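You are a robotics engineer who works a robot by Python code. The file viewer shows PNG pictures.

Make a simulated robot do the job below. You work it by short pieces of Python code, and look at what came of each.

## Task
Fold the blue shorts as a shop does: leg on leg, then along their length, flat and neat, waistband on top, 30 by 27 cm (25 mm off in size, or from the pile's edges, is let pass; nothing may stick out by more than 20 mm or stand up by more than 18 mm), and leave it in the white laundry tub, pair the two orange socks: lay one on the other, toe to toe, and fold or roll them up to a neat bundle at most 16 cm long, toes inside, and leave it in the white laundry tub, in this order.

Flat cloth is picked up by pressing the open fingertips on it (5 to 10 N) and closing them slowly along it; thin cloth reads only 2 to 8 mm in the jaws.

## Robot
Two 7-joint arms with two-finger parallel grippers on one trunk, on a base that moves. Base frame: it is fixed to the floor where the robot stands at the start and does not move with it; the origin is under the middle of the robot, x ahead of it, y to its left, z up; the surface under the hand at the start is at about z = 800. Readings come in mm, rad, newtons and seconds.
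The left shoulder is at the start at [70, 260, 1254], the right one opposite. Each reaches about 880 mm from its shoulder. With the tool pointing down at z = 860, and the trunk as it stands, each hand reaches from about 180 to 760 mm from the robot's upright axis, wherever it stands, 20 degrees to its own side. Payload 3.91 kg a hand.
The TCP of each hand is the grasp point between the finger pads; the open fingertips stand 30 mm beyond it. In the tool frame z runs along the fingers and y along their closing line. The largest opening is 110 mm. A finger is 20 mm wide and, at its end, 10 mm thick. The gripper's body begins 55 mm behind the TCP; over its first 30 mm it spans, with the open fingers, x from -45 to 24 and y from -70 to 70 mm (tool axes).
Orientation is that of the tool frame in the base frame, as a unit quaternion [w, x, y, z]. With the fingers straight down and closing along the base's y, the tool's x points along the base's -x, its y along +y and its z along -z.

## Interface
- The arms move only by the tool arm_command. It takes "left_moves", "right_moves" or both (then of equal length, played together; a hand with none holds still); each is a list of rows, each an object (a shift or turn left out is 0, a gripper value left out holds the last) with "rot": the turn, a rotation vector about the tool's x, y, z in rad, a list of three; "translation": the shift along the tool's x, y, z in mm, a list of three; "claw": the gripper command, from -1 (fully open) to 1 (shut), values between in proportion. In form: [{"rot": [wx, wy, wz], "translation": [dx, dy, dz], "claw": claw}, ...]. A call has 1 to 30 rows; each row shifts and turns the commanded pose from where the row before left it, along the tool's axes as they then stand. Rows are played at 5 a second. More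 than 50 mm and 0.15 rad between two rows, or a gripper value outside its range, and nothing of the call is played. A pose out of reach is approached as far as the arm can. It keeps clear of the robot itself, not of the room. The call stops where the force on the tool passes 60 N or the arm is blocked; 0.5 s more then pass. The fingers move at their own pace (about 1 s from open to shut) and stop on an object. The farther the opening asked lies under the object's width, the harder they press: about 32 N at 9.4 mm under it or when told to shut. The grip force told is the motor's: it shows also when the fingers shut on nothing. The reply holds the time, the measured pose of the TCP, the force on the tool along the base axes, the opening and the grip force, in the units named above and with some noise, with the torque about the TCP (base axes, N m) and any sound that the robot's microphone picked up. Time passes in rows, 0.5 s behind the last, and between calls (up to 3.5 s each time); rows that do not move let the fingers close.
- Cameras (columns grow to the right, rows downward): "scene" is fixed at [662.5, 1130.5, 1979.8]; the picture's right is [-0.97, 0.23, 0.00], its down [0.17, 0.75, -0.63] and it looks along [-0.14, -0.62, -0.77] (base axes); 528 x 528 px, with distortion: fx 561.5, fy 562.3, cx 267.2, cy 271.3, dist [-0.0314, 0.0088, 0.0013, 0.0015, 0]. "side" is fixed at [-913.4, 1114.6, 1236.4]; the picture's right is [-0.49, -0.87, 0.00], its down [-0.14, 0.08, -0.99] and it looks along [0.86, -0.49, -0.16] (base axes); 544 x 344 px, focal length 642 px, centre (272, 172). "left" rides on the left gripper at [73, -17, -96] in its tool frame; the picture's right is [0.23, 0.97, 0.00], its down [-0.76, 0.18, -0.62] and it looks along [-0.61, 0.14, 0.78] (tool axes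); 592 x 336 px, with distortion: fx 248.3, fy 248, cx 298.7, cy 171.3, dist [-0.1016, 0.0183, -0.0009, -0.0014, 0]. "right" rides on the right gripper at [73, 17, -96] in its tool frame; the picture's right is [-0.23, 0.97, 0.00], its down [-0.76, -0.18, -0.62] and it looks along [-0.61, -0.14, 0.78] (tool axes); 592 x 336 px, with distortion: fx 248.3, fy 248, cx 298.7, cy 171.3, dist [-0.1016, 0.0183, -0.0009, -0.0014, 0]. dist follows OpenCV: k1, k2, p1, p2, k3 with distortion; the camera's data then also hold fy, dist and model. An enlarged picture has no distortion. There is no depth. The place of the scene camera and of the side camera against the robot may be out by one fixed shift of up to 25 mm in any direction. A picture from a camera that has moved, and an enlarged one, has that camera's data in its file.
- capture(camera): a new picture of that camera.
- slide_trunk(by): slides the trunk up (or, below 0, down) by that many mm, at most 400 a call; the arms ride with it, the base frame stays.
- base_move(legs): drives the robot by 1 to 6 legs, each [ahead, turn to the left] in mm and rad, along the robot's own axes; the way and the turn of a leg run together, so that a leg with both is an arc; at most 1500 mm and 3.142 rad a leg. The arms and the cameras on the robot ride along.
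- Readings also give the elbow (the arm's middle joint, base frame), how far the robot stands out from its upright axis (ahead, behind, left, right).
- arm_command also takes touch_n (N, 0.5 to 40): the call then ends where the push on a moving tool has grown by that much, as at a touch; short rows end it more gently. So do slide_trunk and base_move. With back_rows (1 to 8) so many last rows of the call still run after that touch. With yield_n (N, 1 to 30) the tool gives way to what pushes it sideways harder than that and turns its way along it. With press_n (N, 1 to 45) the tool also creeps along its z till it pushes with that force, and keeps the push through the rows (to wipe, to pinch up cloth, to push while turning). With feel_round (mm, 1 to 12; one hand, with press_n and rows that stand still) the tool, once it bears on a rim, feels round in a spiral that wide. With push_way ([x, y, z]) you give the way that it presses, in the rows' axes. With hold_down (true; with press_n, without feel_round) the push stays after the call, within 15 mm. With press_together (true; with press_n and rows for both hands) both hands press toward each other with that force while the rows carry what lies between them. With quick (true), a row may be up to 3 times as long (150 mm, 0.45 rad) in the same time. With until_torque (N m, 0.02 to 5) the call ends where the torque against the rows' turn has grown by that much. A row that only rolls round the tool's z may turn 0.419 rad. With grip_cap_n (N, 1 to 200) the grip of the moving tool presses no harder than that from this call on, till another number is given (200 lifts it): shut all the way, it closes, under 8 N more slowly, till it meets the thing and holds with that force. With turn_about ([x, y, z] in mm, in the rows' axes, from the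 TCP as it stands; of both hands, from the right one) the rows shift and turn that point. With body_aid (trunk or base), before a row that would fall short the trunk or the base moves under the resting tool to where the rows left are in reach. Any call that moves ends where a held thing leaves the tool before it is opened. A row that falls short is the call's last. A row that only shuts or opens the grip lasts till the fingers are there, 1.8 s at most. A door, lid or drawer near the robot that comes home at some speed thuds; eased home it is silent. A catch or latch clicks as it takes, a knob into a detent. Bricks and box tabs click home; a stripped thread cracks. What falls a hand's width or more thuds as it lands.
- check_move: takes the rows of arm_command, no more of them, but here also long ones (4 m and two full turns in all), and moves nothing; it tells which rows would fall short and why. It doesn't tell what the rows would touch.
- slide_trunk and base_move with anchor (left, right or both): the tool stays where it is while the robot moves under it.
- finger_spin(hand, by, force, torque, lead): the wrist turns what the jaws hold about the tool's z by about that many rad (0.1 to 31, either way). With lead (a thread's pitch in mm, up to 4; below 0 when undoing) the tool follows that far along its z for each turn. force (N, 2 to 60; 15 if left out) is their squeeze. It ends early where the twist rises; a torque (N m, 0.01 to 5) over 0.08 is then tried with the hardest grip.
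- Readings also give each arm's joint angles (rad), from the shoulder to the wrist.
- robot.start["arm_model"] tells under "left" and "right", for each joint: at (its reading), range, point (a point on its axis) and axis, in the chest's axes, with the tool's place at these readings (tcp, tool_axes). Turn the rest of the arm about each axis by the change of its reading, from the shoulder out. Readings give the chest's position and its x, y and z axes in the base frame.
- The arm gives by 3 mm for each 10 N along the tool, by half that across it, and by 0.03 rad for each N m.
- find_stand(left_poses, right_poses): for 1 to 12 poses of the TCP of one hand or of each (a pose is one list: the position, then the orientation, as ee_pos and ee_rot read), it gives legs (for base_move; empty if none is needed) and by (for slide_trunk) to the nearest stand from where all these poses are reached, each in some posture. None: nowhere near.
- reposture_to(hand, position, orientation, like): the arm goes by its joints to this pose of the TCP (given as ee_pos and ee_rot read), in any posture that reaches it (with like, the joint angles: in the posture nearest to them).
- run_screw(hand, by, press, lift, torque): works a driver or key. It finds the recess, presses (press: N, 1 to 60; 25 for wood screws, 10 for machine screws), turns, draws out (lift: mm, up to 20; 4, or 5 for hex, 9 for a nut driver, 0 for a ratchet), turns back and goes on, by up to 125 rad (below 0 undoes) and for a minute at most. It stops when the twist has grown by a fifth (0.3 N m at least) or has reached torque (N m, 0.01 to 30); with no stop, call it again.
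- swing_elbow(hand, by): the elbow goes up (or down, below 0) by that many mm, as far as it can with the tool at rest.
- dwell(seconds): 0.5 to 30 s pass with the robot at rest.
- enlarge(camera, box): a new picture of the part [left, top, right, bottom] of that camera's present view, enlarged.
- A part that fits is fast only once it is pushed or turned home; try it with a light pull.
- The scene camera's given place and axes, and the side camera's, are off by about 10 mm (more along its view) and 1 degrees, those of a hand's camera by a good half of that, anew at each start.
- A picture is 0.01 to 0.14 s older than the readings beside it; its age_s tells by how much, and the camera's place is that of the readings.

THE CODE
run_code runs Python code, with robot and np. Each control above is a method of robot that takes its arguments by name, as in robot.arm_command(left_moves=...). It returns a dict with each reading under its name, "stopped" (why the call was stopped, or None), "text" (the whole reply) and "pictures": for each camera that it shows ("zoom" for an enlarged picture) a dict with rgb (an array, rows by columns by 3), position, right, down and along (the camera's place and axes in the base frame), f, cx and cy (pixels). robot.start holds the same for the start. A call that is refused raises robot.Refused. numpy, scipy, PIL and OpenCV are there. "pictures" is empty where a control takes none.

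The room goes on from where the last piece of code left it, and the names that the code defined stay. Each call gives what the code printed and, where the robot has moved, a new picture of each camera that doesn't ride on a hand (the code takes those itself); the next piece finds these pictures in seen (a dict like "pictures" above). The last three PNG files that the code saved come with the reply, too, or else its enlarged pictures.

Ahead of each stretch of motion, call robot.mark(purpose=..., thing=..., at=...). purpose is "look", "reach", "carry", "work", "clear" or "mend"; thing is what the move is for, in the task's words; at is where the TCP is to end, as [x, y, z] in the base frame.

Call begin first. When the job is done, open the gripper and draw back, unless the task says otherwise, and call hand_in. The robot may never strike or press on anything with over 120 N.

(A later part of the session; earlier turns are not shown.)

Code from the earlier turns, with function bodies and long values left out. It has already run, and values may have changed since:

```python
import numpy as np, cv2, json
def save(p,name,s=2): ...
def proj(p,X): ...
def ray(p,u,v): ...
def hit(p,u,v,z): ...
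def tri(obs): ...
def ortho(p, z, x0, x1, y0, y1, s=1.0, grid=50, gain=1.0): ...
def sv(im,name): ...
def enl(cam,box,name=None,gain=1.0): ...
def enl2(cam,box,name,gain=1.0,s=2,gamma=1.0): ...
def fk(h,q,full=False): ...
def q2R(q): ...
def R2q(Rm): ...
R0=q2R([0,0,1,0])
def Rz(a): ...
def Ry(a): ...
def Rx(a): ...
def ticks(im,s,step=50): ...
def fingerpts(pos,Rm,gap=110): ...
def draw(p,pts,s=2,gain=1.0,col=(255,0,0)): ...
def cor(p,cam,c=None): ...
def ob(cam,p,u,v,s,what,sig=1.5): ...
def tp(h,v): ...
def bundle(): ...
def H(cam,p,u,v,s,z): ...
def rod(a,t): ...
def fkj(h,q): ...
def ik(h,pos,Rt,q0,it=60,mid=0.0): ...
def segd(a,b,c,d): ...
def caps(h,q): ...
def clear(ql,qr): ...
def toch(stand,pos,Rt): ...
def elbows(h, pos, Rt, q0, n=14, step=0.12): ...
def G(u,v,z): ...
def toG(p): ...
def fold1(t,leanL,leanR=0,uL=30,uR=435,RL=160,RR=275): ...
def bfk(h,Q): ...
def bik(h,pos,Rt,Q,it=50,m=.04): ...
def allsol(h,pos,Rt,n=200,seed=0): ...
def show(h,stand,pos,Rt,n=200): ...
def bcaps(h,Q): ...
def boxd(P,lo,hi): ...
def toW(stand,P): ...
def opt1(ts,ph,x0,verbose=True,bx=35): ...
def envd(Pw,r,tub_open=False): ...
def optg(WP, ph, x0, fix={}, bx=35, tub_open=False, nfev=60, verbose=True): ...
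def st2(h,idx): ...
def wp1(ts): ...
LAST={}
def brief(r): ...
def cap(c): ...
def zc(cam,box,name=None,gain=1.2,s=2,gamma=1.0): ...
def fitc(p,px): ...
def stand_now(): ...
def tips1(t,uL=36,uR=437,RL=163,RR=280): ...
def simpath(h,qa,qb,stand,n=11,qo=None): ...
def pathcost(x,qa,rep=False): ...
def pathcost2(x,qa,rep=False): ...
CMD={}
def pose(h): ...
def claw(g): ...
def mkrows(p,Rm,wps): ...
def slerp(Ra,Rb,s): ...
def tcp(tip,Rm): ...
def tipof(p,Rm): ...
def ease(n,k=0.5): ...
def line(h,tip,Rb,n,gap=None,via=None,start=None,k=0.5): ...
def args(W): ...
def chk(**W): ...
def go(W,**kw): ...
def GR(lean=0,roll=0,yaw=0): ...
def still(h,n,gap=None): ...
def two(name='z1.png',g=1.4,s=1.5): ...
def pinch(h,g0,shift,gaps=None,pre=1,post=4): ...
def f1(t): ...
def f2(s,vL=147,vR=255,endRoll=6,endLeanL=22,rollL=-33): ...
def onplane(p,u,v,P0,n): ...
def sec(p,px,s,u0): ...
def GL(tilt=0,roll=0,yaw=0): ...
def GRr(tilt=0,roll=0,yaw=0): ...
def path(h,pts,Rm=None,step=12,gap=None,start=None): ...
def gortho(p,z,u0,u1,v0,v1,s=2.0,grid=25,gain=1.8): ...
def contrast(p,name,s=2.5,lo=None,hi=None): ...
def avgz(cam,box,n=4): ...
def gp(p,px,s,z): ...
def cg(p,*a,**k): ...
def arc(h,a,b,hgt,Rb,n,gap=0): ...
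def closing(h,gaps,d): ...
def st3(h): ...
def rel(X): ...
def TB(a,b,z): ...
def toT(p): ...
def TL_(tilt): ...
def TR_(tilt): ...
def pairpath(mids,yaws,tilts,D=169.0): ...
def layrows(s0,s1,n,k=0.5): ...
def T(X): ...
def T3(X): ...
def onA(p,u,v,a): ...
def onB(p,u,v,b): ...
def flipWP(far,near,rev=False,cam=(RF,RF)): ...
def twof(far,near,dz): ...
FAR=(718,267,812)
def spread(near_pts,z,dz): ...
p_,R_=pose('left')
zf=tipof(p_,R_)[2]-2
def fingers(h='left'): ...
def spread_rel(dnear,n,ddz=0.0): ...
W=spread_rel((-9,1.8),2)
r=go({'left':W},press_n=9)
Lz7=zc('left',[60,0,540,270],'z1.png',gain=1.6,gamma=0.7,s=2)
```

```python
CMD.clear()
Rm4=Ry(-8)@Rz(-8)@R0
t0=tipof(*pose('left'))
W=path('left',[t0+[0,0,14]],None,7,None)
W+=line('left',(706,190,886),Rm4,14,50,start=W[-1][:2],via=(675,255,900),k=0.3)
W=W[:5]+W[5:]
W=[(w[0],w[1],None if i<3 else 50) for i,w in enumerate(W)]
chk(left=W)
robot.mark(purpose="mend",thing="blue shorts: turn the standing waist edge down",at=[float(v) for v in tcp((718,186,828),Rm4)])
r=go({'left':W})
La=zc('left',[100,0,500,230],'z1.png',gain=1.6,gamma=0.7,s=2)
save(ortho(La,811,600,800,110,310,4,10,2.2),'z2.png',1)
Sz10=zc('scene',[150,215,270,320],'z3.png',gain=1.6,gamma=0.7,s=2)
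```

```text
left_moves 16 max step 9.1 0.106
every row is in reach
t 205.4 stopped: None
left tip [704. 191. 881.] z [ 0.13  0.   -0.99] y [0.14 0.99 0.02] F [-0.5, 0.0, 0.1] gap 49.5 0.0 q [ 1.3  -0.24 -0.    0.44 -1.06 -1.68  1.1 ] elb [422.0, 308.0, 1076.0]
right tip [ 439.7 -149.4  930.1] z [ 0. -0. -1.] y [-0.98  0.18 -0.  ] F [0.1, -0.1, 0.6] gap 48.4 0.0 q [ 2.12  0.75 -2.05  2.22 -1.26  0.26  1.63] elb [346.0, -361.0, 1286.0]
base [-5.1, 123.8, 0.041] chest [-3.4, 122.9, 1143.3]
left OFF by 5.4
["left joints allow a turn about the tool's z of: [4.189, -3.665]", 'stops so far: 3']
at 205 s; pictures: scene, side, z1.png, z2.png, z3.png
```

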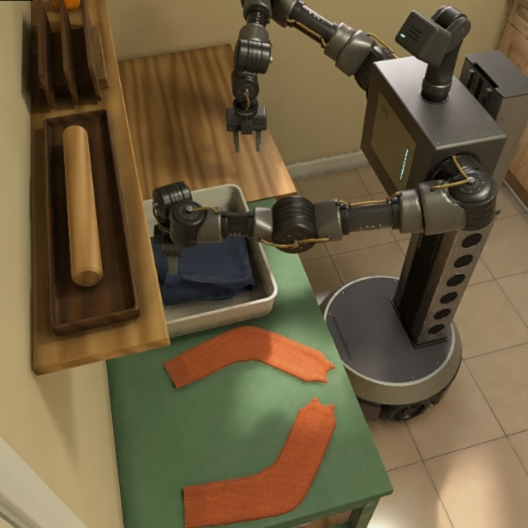

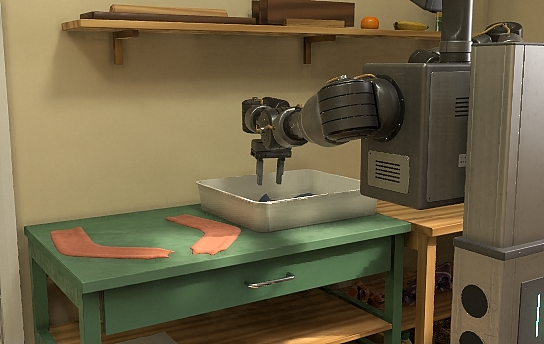

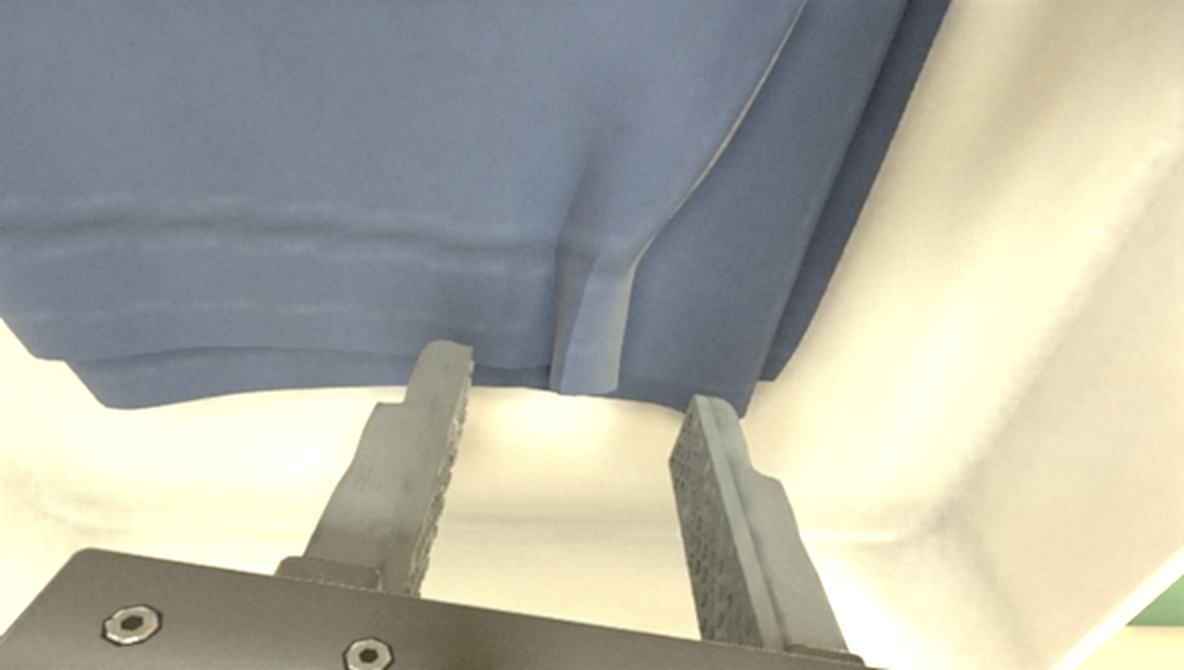

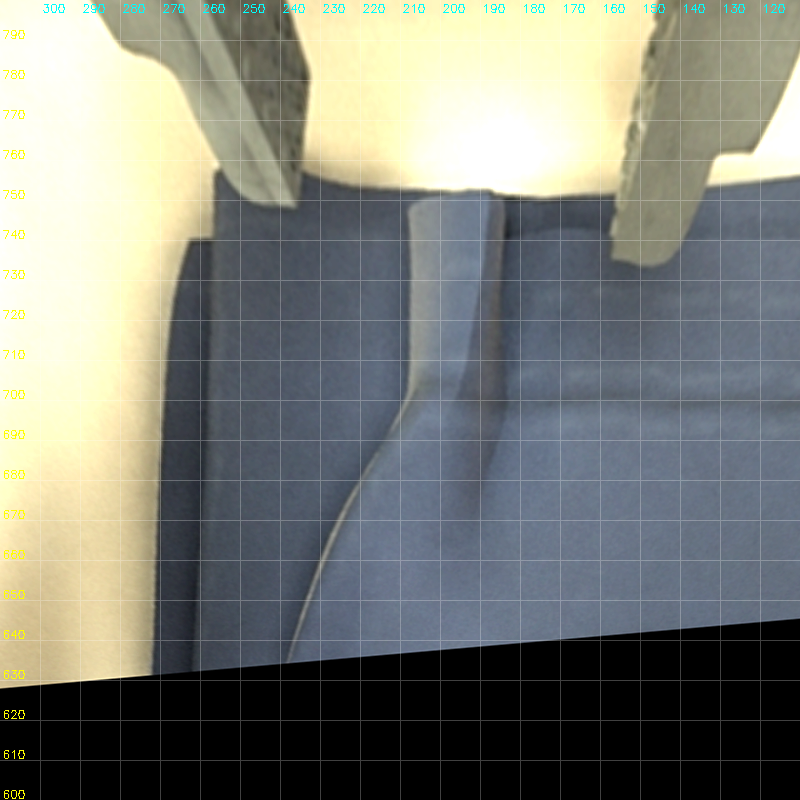

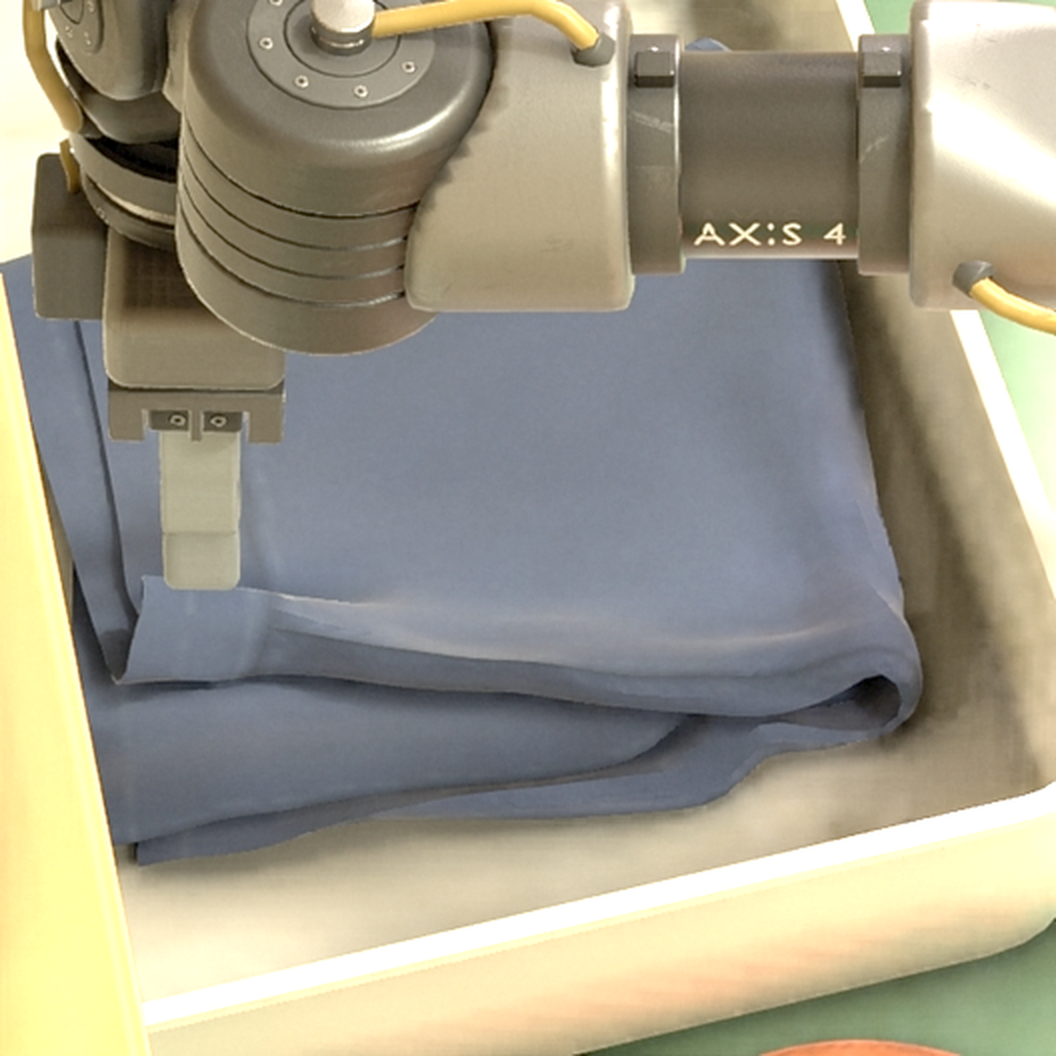

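```python
CMD.clear()
for nm,a_,b_ in[('top',(562,393),(143,576)),('base',(617,387),(120,685)),('band end top',(597,262),(272,594)),('band end side',(633,268),(262,660)),('lower corner',(775,379),(137,866)),('l1 concave',(548,368),(137,622))]:
    X,e=tri([(La,a_[0]/2,a_[1]/2),(Sz10,b_[0]/2,b_[1]/2)]); print(nm,np.round(X),T3(X),e)
print(T3(hit(La,745/2,416/2,808)))
Lf=cap('left'); save(np.clip(255*(Lf['rgb']/255.)**0.7*1.5,0,255).astype(np.uint8),'z1.png',2)
Lq=zc('left',[250,90,370,160],'z2.png',gain=1.6,gamma=0.7,s=2)
```

```text
top [725. 188. 848.] [239. 227. 848.] [np.float64(0.7), np.float64(0.7)]
base [738. 207. 824.] [253. 246. 824.] [np.float64(0.1), np.float64(0.1)]
band end top [689. 195. 838.] [204. 236. 838.] [np.float64(0.4), np.float64(0.4)]
band end side [696. 206. 824.] [212. 247. 824.] [np.float64(0.5), np.float64(0.5)]
lower corner [741. 263. 810.] [258. 302. 810.] [np.float64(0.6), np.float64(0.6)]
l1 concave [731. 184. 825.] [245. 223. 825.] [np.float64(0.9), np.float64(0.9)]
[276. 296. 808.]
at 205 s; pictures: z1.png, z2.png
```

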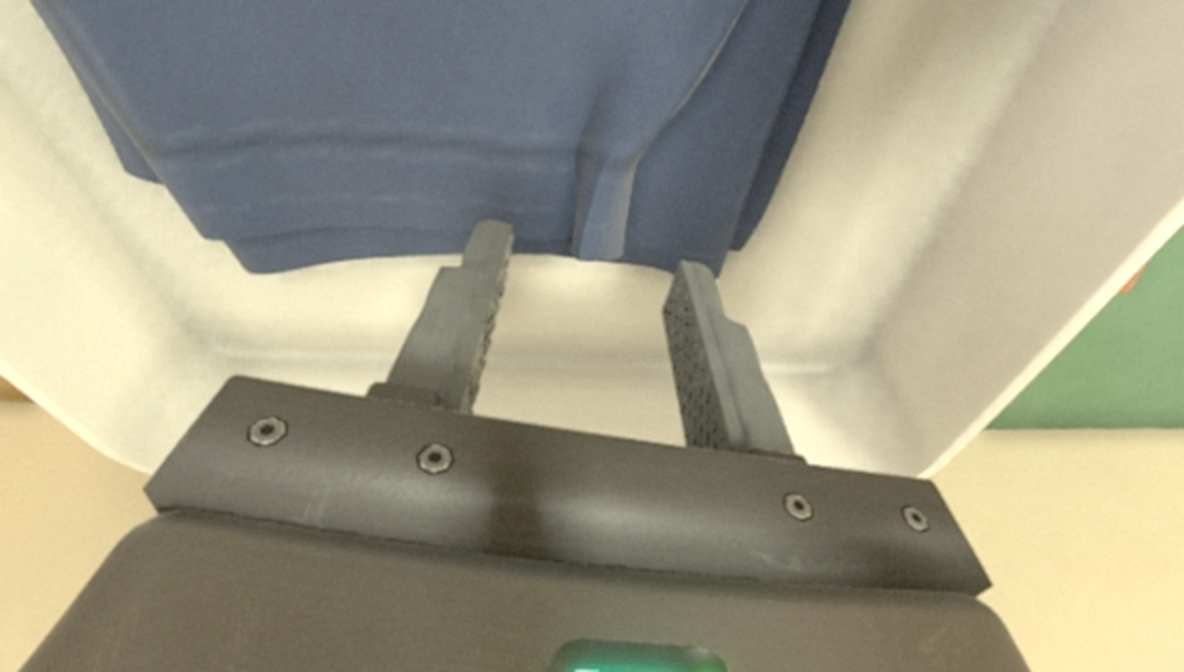

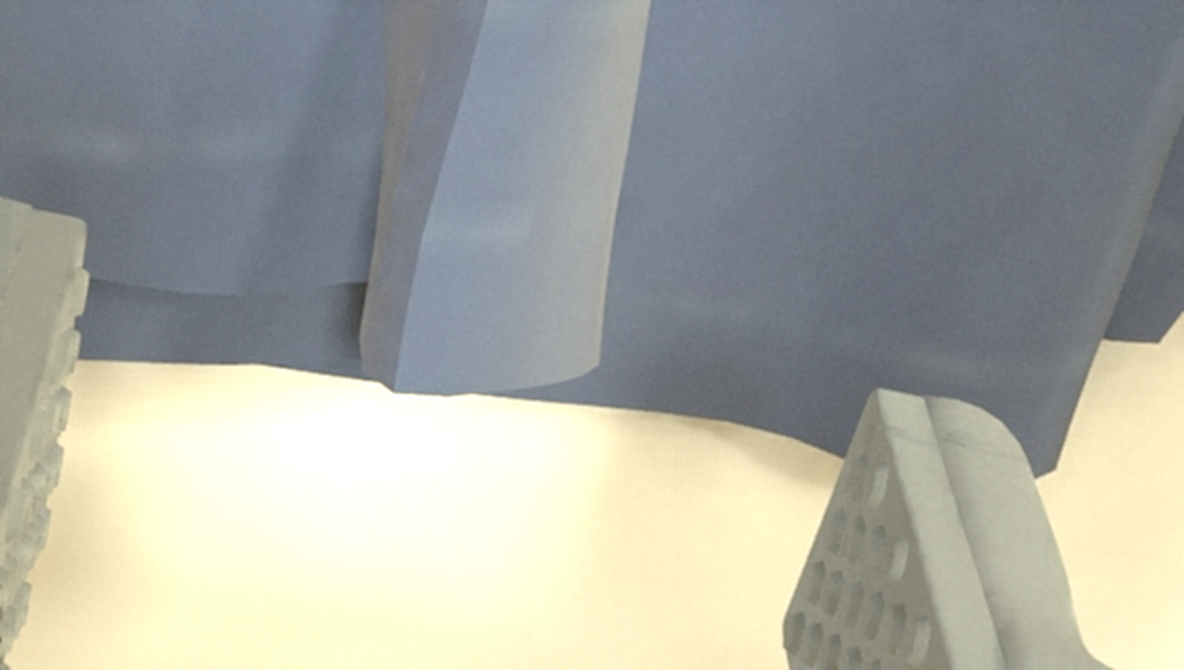

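```python
Rm4=Ry(-8)@Rz(-5)@R0
W=line('left',(713,194,830),Rm4,5,44)
p_=W[-1][0]
W+=[(p_+[0,0,-0.3*i],Rm4,g) for i,g in enumerate((30,18,8,0,0,0),1)]
Rm5=Rx(-30)@Rm4
print(Rm5[:,2])
W2=line('left',(714,211,828),Rm5,7,0,start=W[-1][:2],via=(713,203,832))
chk(left=W+W2)
r=go({'left':W})
La=zc('left',[150,60,450,230],'z1.png',gain=1.6,gamma=0.7,s=2)
```

```text
[ 0.1391731  -0.49513403 -0.8575973 ]
left_moves 18 max step 12.9 0.093
every row is in reach
t 209.1 stopped: None
left tip [713.1 193.5 828.4] z [ 0.14 -0.01 -0.99] y [0.09 1.   0.01] F [-0.4, -0.1, 0.4] gap 3.1 27.5 q [ 1.24 -0.22 -0.14  0.43 -0.87 -1.52  1.  ] elb [417.0, 313.0, 1051.0]
right tip [ 439.6 -149.4  930.1] z [ 0. -0. -1.] y [-0.98  0.18 -0.  ] F [0.1, -0.3, 0.4] gap 48.4 0.0 q [ 2.12  0.75 -2.05  2.22 -1.26  0.26  1.63] elb [346.0, -361.0, 1286.0]
base [-5.1, 123.8, 0.041] chest [-3.4, 122.9, 1143.3]
["left joints allow a turn about the tool's z of: [4.014, -3.491]", 'stops so far: 3']
at 209 s; pictures: scene, side, z1.png
```

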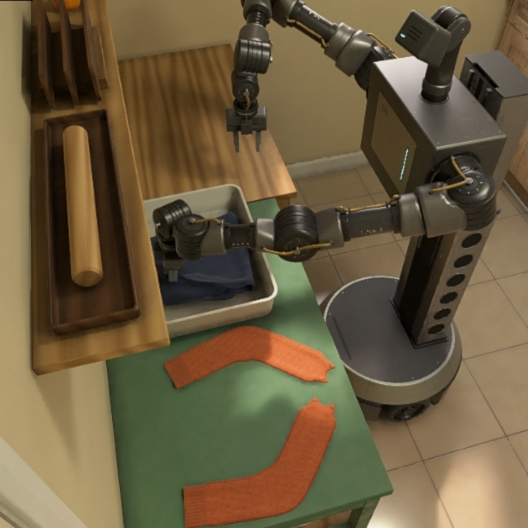

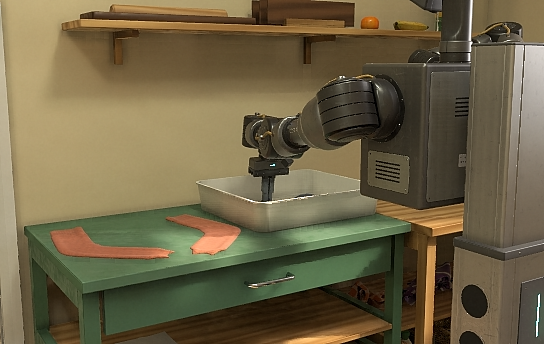

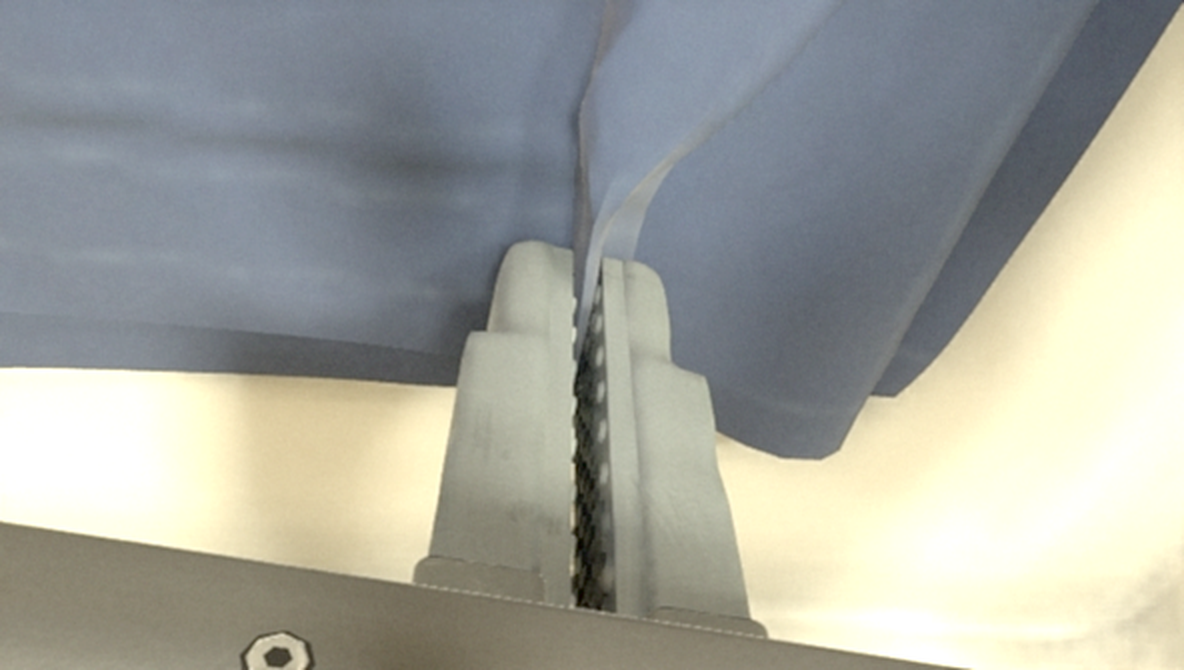

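```python
W2=line('left',(714,211,828),Rm5,7,0,via=(713,203,831))
r=go({'left':W2})
Lf=cap('left'); save(np.clip(255*(Lf['rgb']/255.)**0.7*1.5,0,255).astype(np.uint8),'z1.png',2)
Sz11=zc('scene',[150,215,270,320],'z3.png',gain=1.6,gamma=0.7,s=2)
```

```text
t 211.0 stopped: None
left tip [713.8 210.3 828.1] z [ 0.14 -0.5  -0.86] y [ 0.09  0.87 -0.49] F [-0.1, -0.4, 0.2] gap 3.1 27.2 q [ 1.16 -0.09  0.32  0.44 -1.17 -1.35  1.02] elb [415.0, 374.0, 1020.0]
right tip [ 439.7 -149.4  930.1] z [ 0. -0. -1.] y [-0.98  0.18 -0.  ] F [0.1, 0.0, 0.5] gap 48.4 0.1 q [ 2.12  0.75 -2.05  2.22 -1.26  0.26  1.63] elb [346.0, -361.0, 1286.0]
base [-5.1, 123.8, 0.041] chest [-3.4, 122.9, 1143.3]
["left joints allow a turn about the tool's z of: [4.189, -4.189]", 'stops so far: 3']
at 211 s; pictures: scene, side, z1.png, z3.png
```

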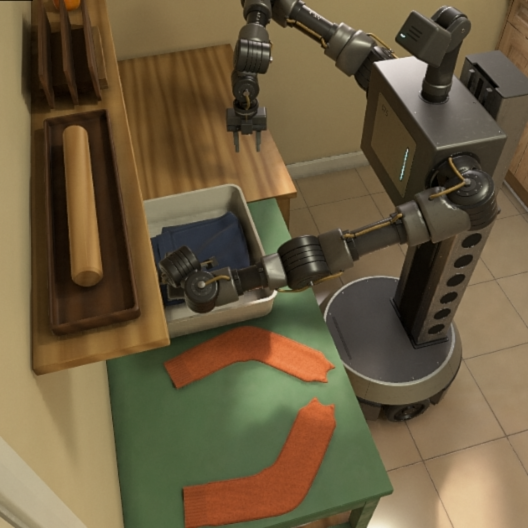

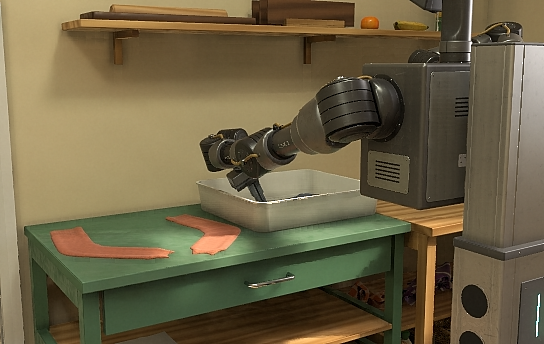

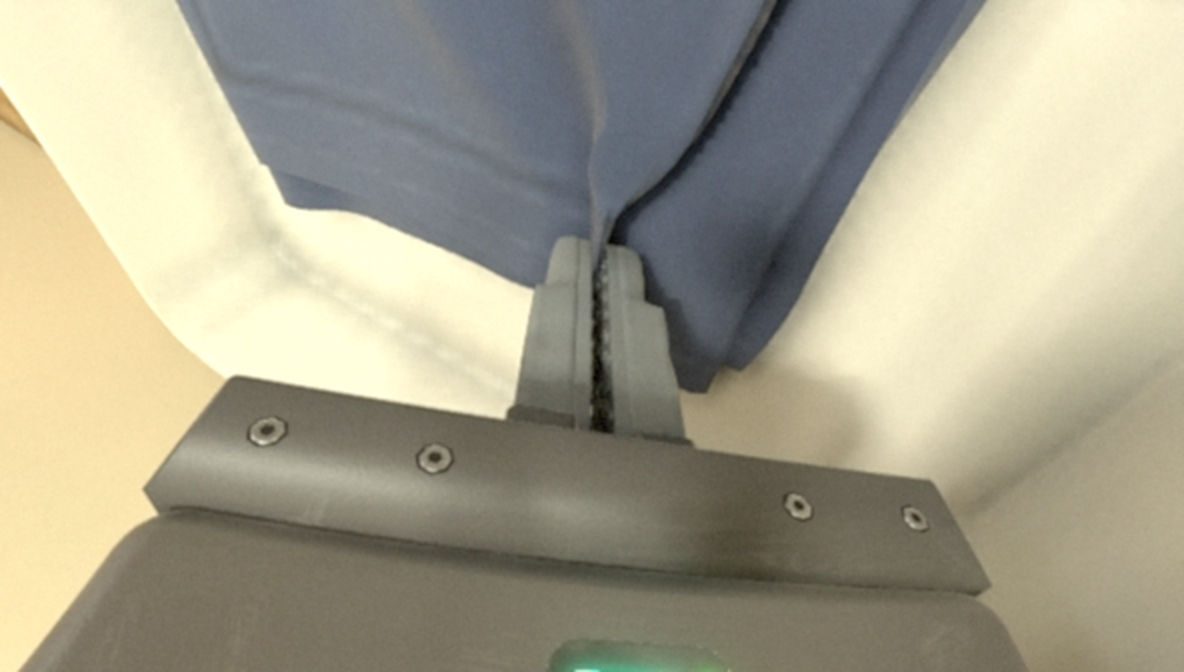

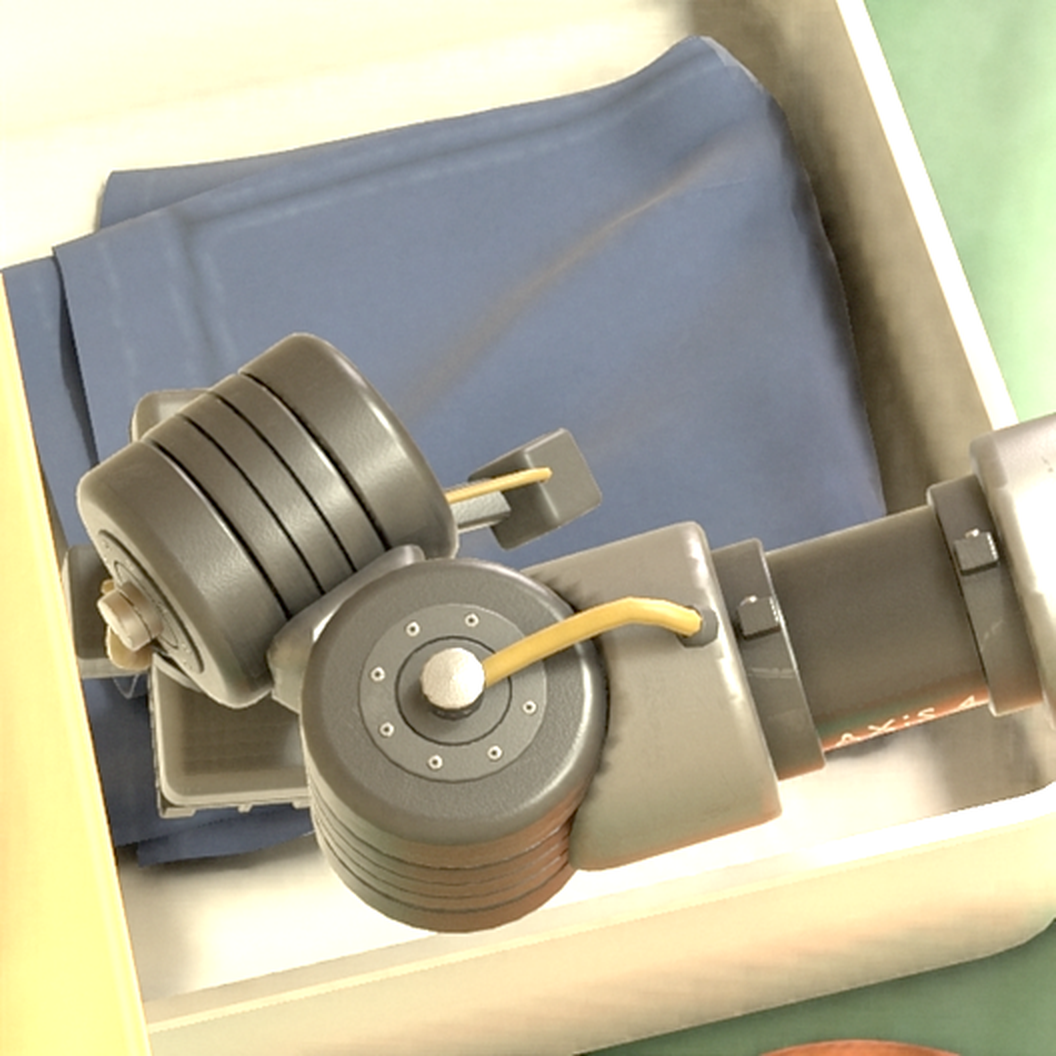

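```python
t0=tipof(*CMD['left']); ax=-Rm5[:,2]
W=[(tcp(t0+[0,0,0.8*i],Rm5),Rm5,g) for i,g in enumerate((12,18,22),1)]
W+=path('left',[t0+[0,6,3]+ax*26],Rm5,7,24,start=W[-1][:2])
Rm6=Ry(-5)@Rz(-30)@R0
W+=line('left',(620,285,975),Rm6,9,60,start=W[-1][:2],via=(690,255,930),k=0.4)
chk(left=W)
robot.mark(purpose="clear",thing="blue shorts",at=[float(v) for v in W[-1][0]])
r=go({'left':W})
Lf=cap('left'); save(np.clip(255*(Lf['rgb']/255.)**0.7*1.5,0,255).astype(np.uint8),'z1.png',2)
Dz2=zc('side',[235,175,325,215],'z2.png',gain=1.3,gamma=0.8,s=2)
Sz12=zc('scene',[150,215,270,320],'z3.png',gain=1.6,gamma=0.7,s=2)
```

```text
left_moves 17 max step 21.2 0.095
left hand would fall short: row 12, 13, 14, 15, 16, 17 (row 12: joint 5, 6 at its end (1 is at the shoulder); short by 18.0 mm and 0.07 rad; another posture of the arm reaches the last pose; with body_aid the robot looks for a place from which the rows are in reach)
t 214.7 stopped: None
left tip [692.6 246.8 899.5] z [ 0.1  -0.34 -0.93] y [ 0.22  0.92 -0.32] F [0.0, -0.4, 0.4] gap 60.1 0.0 q [ 1.27 -0.2   0.79  0.53 -1.46 -2.01  1.07] elb [423.0, 345.0, 1054.0]
right tip [ 439.8 -149.4  930.1] z [ 0. -0. -1.] y [-0.98  0.18 -0.  ] F [-0.1, -0.1, -0.1] gap 48.4 0.0 q [ 2.12  0.75 -2.05  2.22 -1.26  0.26  1.63] elb [346.0, -361.0, 1286.0]
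base [-5.1, 123.8, 0.041] chest [-3.3, 122.9, 1143.3]
left OFF by 109.5
['left hand out of reach, approached as far as the arm can: row 12 (row 12: joint 5, 6 at its end (1 is at the shoulder); short by 18.0 mm and 0.07 rad)', "left joints allow a turn about the tool's z of: [0.175, -1.92]", 'stops so far: 3']
at 215 s; pictures: scene, side, z1.png, z2.png, z3.png
```

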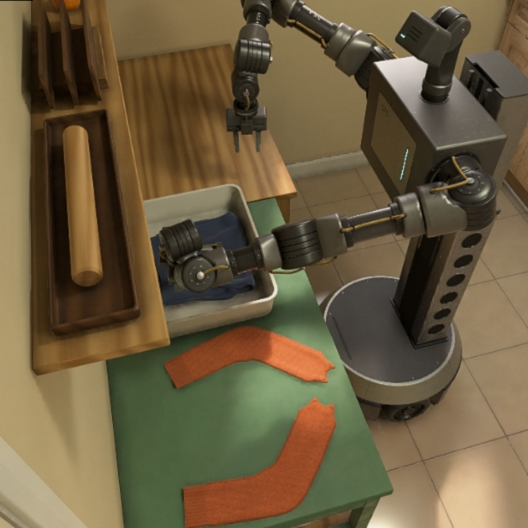

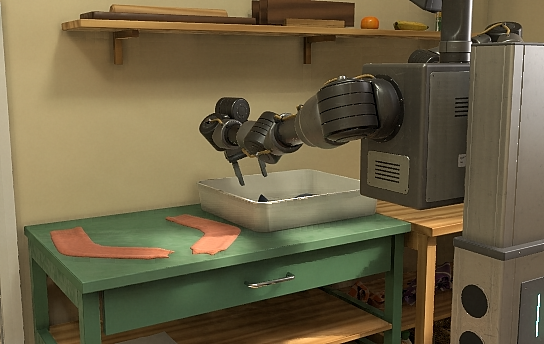

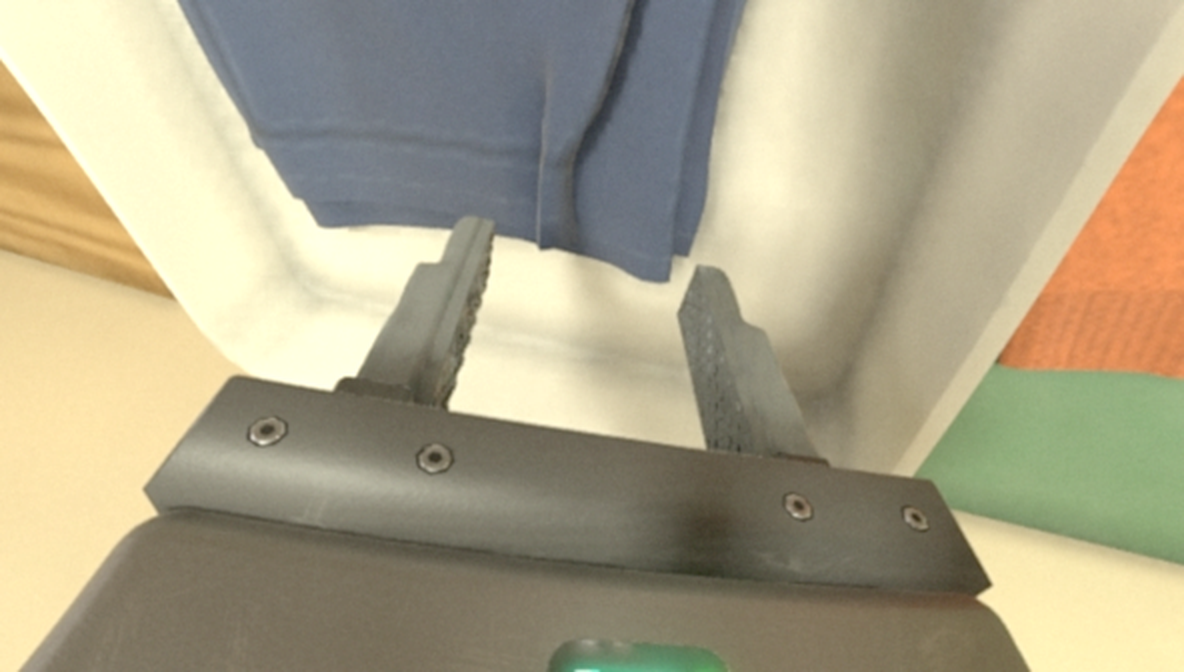

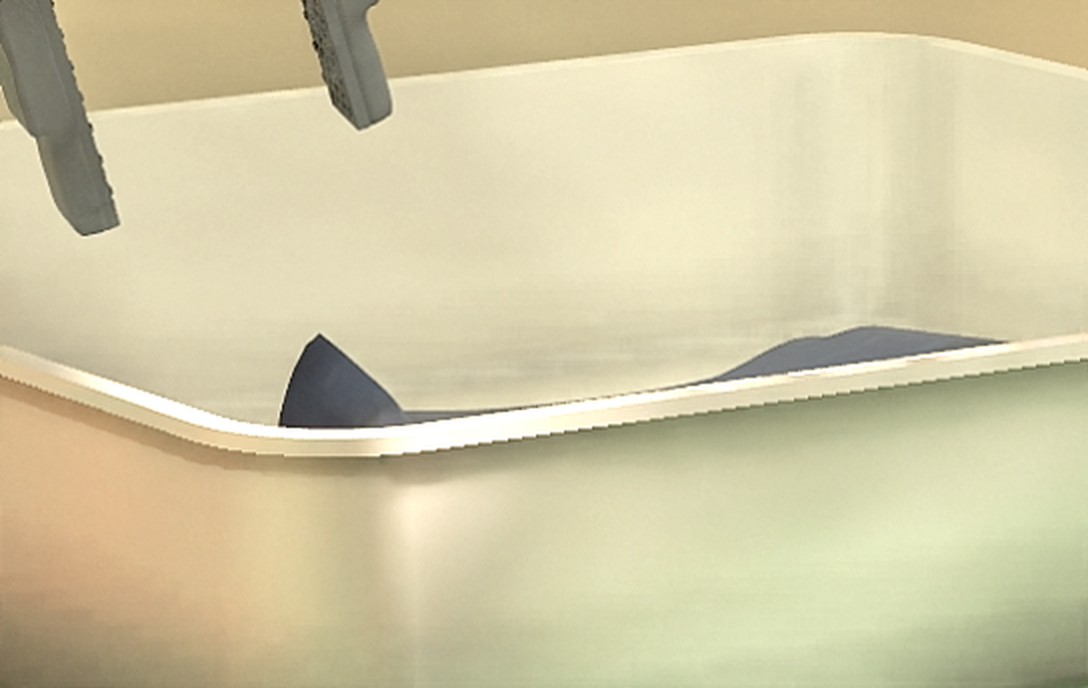

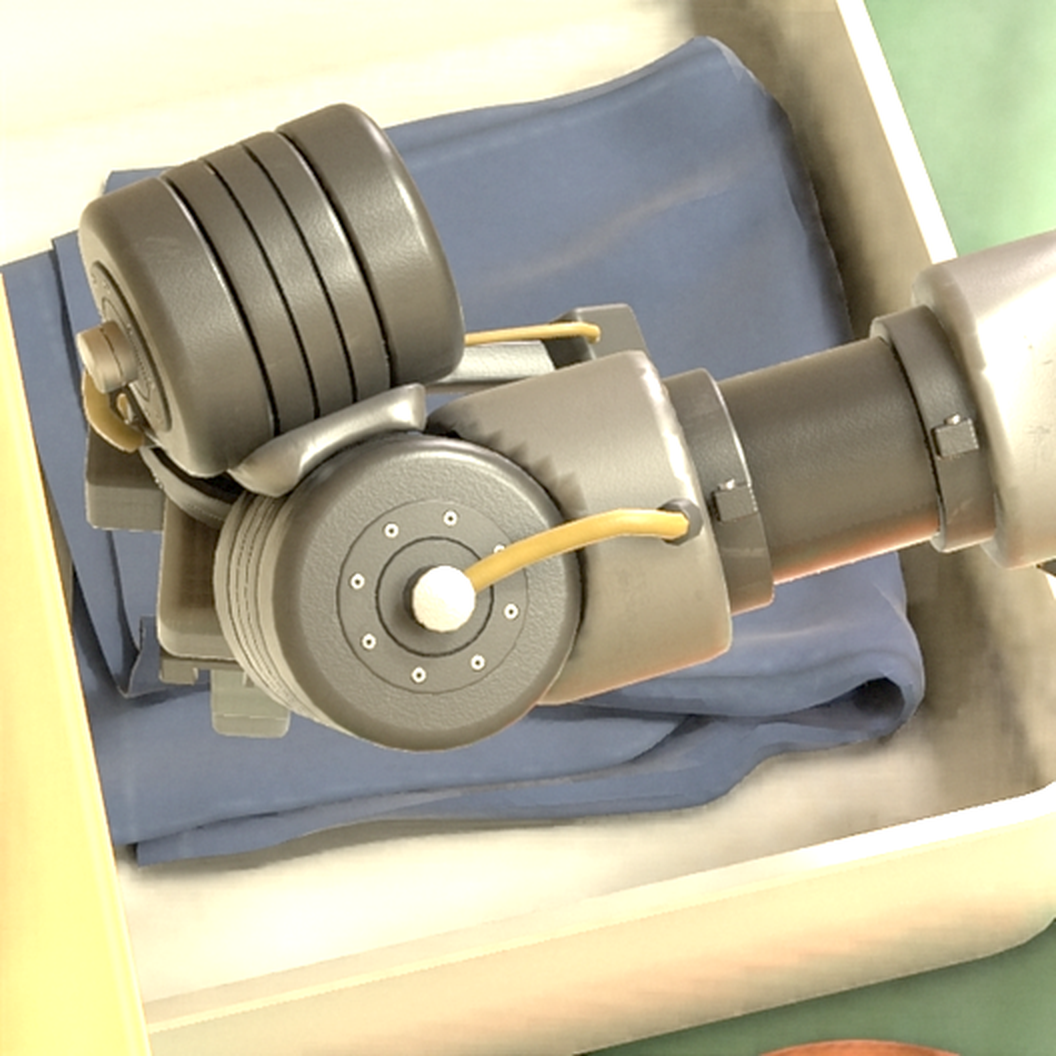

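```python
CMD.clear()
names=[k for k,v in globals().items() if isinstance(v,dict) and 'rgb' in v and k in('c','D','Sx','Dx','Lx','Rx_','cb','d','s2','ca','a0','b0','tb')]
ims=[]
for n in names:
    im=cv2.resize(globals()[n]['rgb'],(400,260)); im=np.clip(255*(im/255.)**0.7*1.3,0,255).astype(np.uint8); cv2.putText(im,n,(5,20),0,0.7,(255,255,0),2); ims.append(im)
while len(ims)%4: ims.append(ims[0]*0)
save(np.vstack([np.hstack(ims[i:i+4]) for i in range(0,len(ims),4)]),'z1.png',1)
Lq=zc('left',[130,20,370,156],'z2.png',gain=1.5,gamma=0.7,s=2)
Sq=zc('scene',[150,270,190,310],'z3.png',gain=1.6,gamma=0.7,s=2)
```

```text
at 215 s; pictures: z1.png, z2.png, z3.png
```

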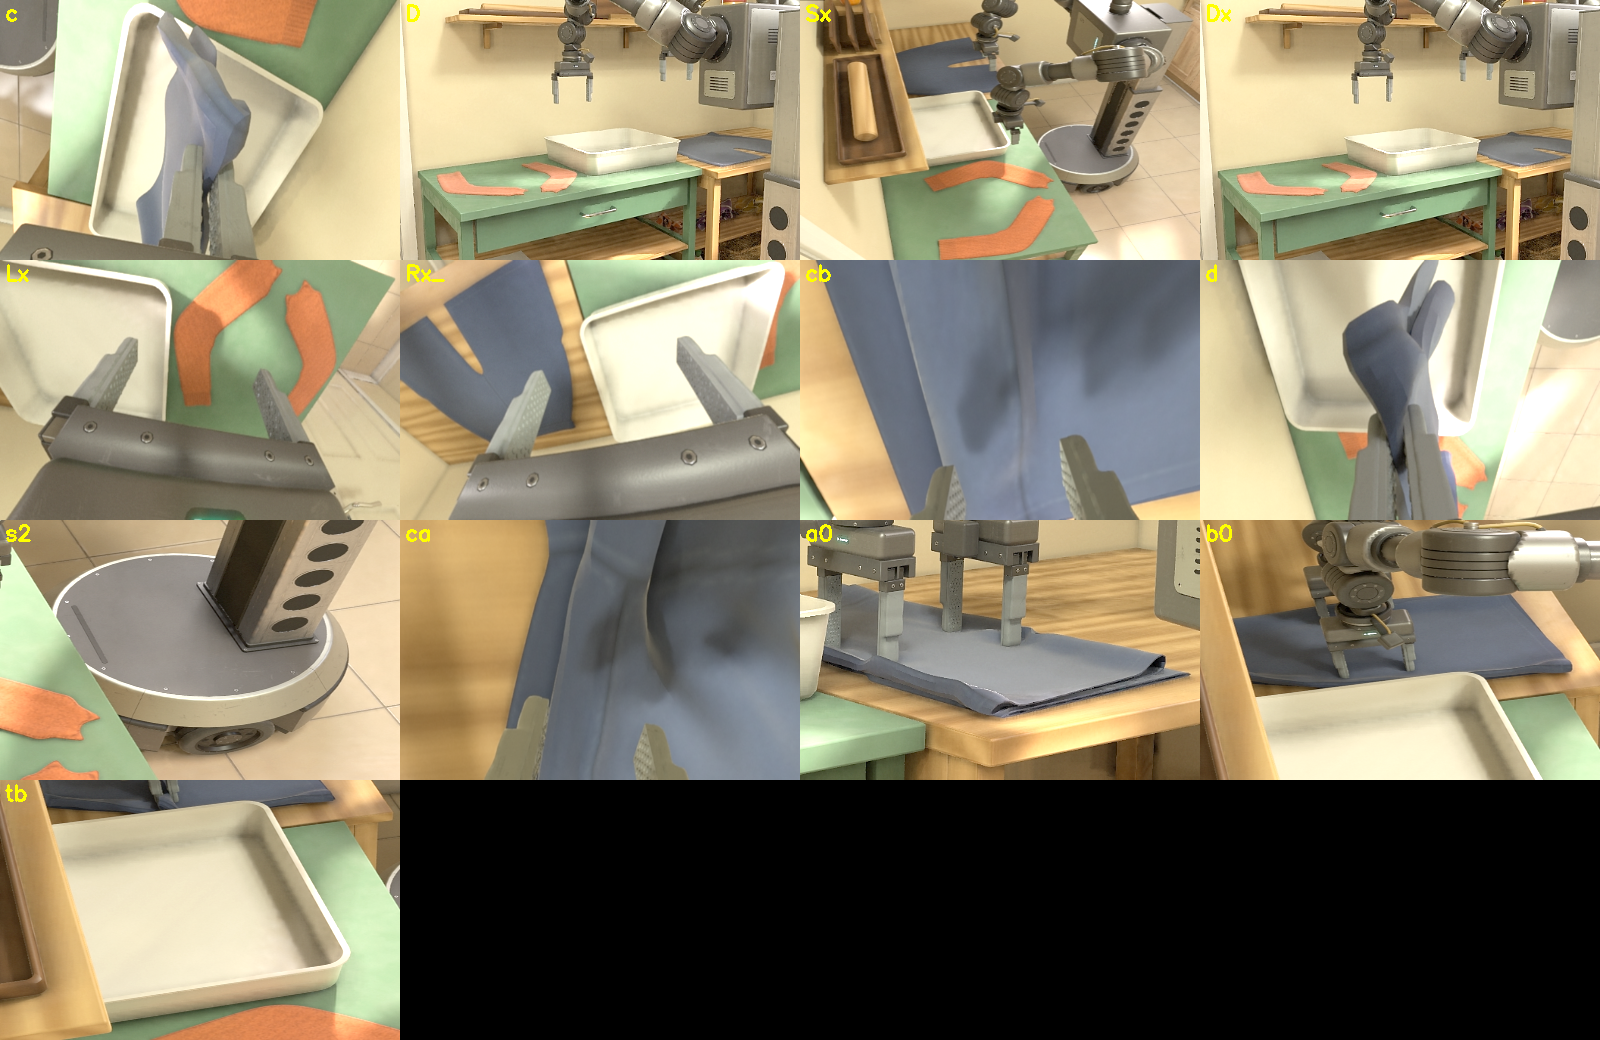

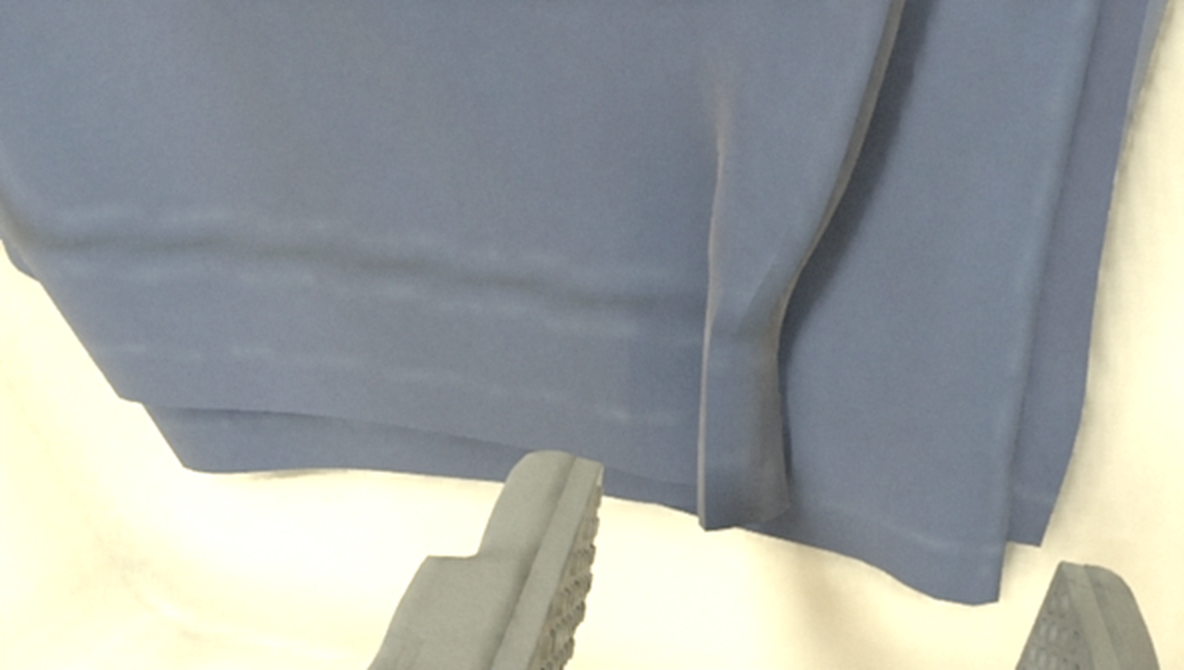

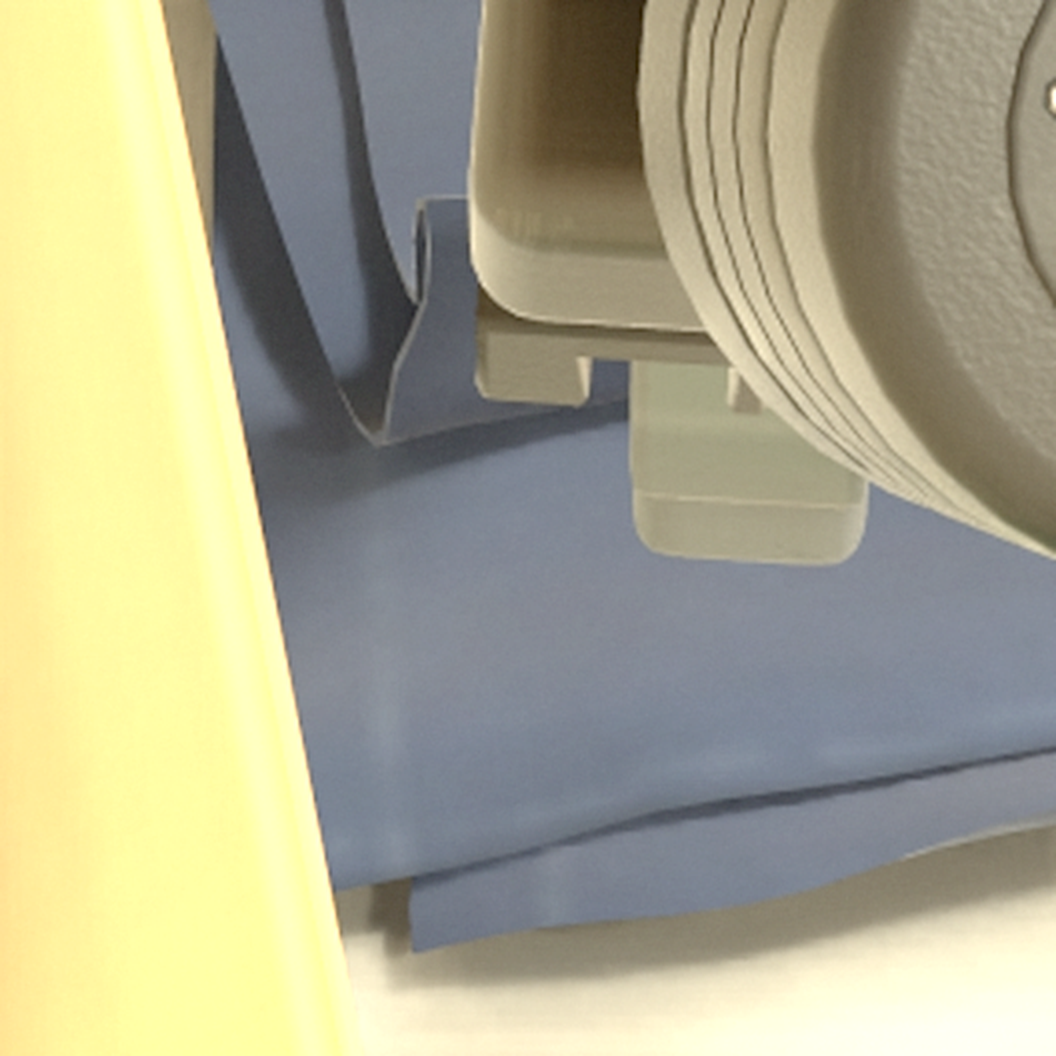

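```python
for nm,a_,b_ in[('top',(703,529),(420,200)),('base',(789,514),(378,445))]:
    X,e=tri([(Lq,a_[0]/2,a_[1]/2),(Sq,b_[0]/2,b_[1]/2)]); print(nm,np.round(X),T3(X),e)
print('concave',[np.round(hit(Sq,415/2,303/2,z)) for z in(824,828,832)])
print('l2 edge',[np.round(hit(Sq,215/2,35/2,z)) for z in(815,820)])
def ok(W,**kw):
    t=robot.check_move(**args(W))['text']; good=t.startswith('every row'); 
    if not good: print('CHECK:',t)
    return good
def go2(W,**kw):
    if not ok(W): raise RuntimeError('not in reach')
    return go(W,**kw)
Rm7=Rx(-10)@Ry(-14)@Rz(-3)@R0
W=line('left',(717,180,830),Rm7,8,0,via=(712,180,880))
W2=line('left',(717,222,827),Rm7,6,0,start=W[-1][:2],k=0.2)
W3=line('left',(717,222,808),Rm7,3,0,start=W2[-1][:2])
print(ok({'left':W+W2+W3}))
```

```text
top [728. 202. 848.] [243. 242. 848.] [np.float64(0.4), np.float64(0.4)]
base [737. 211. 823.] [252. 250. 823.] [np.float64(0.2), np.float64(0.2)]
concave [array([731., 195., 824.]), array([731., 198., 828.]), array([731., 201., 832.])]
l2 edge [array([748., 148., 815.]), array([747., 152., 820.])]
True
at 215 s; pictures: scene, side
```

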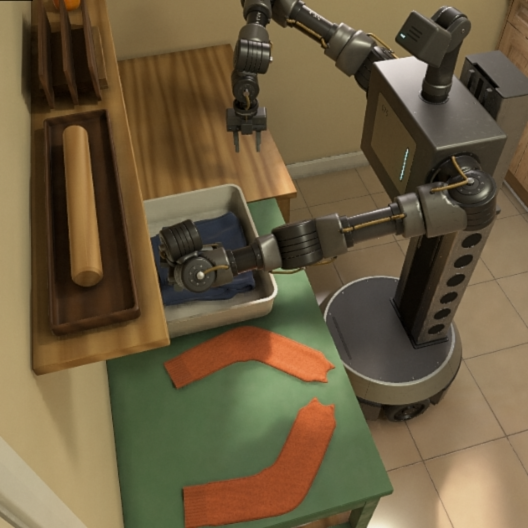

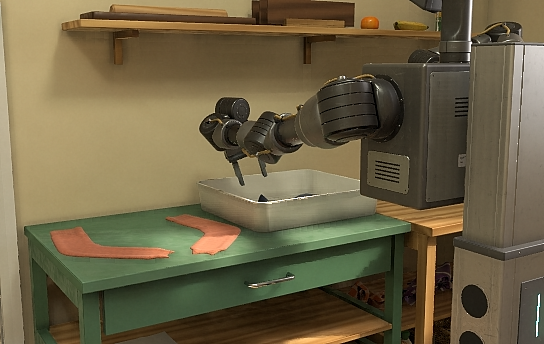

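```python
robot.mark(purpose="mend",thing="blue shorts: wipe the standing waist edge flat",at=[float(v) for v in tcp((718,221,812),Rm7)])
W=line('left',(718,181,832),Rm7,8,0,via=(712,178,884))
W+=path('left',[(718,186,829),(718,205,828),(718,216,825),(718,221,819)],Rm7,7,0,start=W[-1][:2])
r=go2({'left':W})
La=zc('left',[150,40,450,210],'z1.png',gain=1.5,gamma=0.7,s=2)
Sq=zc('scene',[150,265,200,315],'z3.png',gain=1.6,gamma=0.7,s=2)
```

```text
t 218.3 stopped: None
left tip [717.6 220.  819.4] z [ 0.24 -0.17 -0.96] y [ 0.05  0.99 -0.16] F [-0.3, -0.4, 1.0] gap 0.0 24.3 q [ 1.05 -0.17  0.07  0.76 -1.02 -1.55  1.04] elb [398.0, 338.0, 986.0]
right tip [ 439.7 -149.4  930.1] z [ 0. -0. -1.] y [-0.98  0.18 -0.  ] F [0.2, 0.1, 0.1] gap 48.4 0.0 q [ 2.12  0.75 -2.05  2.22 -1.26  0.26  1.63] elb [346.0, -361.0, 1286.0]
base [-5.1, 123.8, 0.041] chest [-3.5, 123.0, 1143.3]
["left joints allow a turn about the tool's z of: [5.76, -3.84]", 'stops so far: 3']
at 220 s; pictures: scene, side, z1.png, z3.png
```

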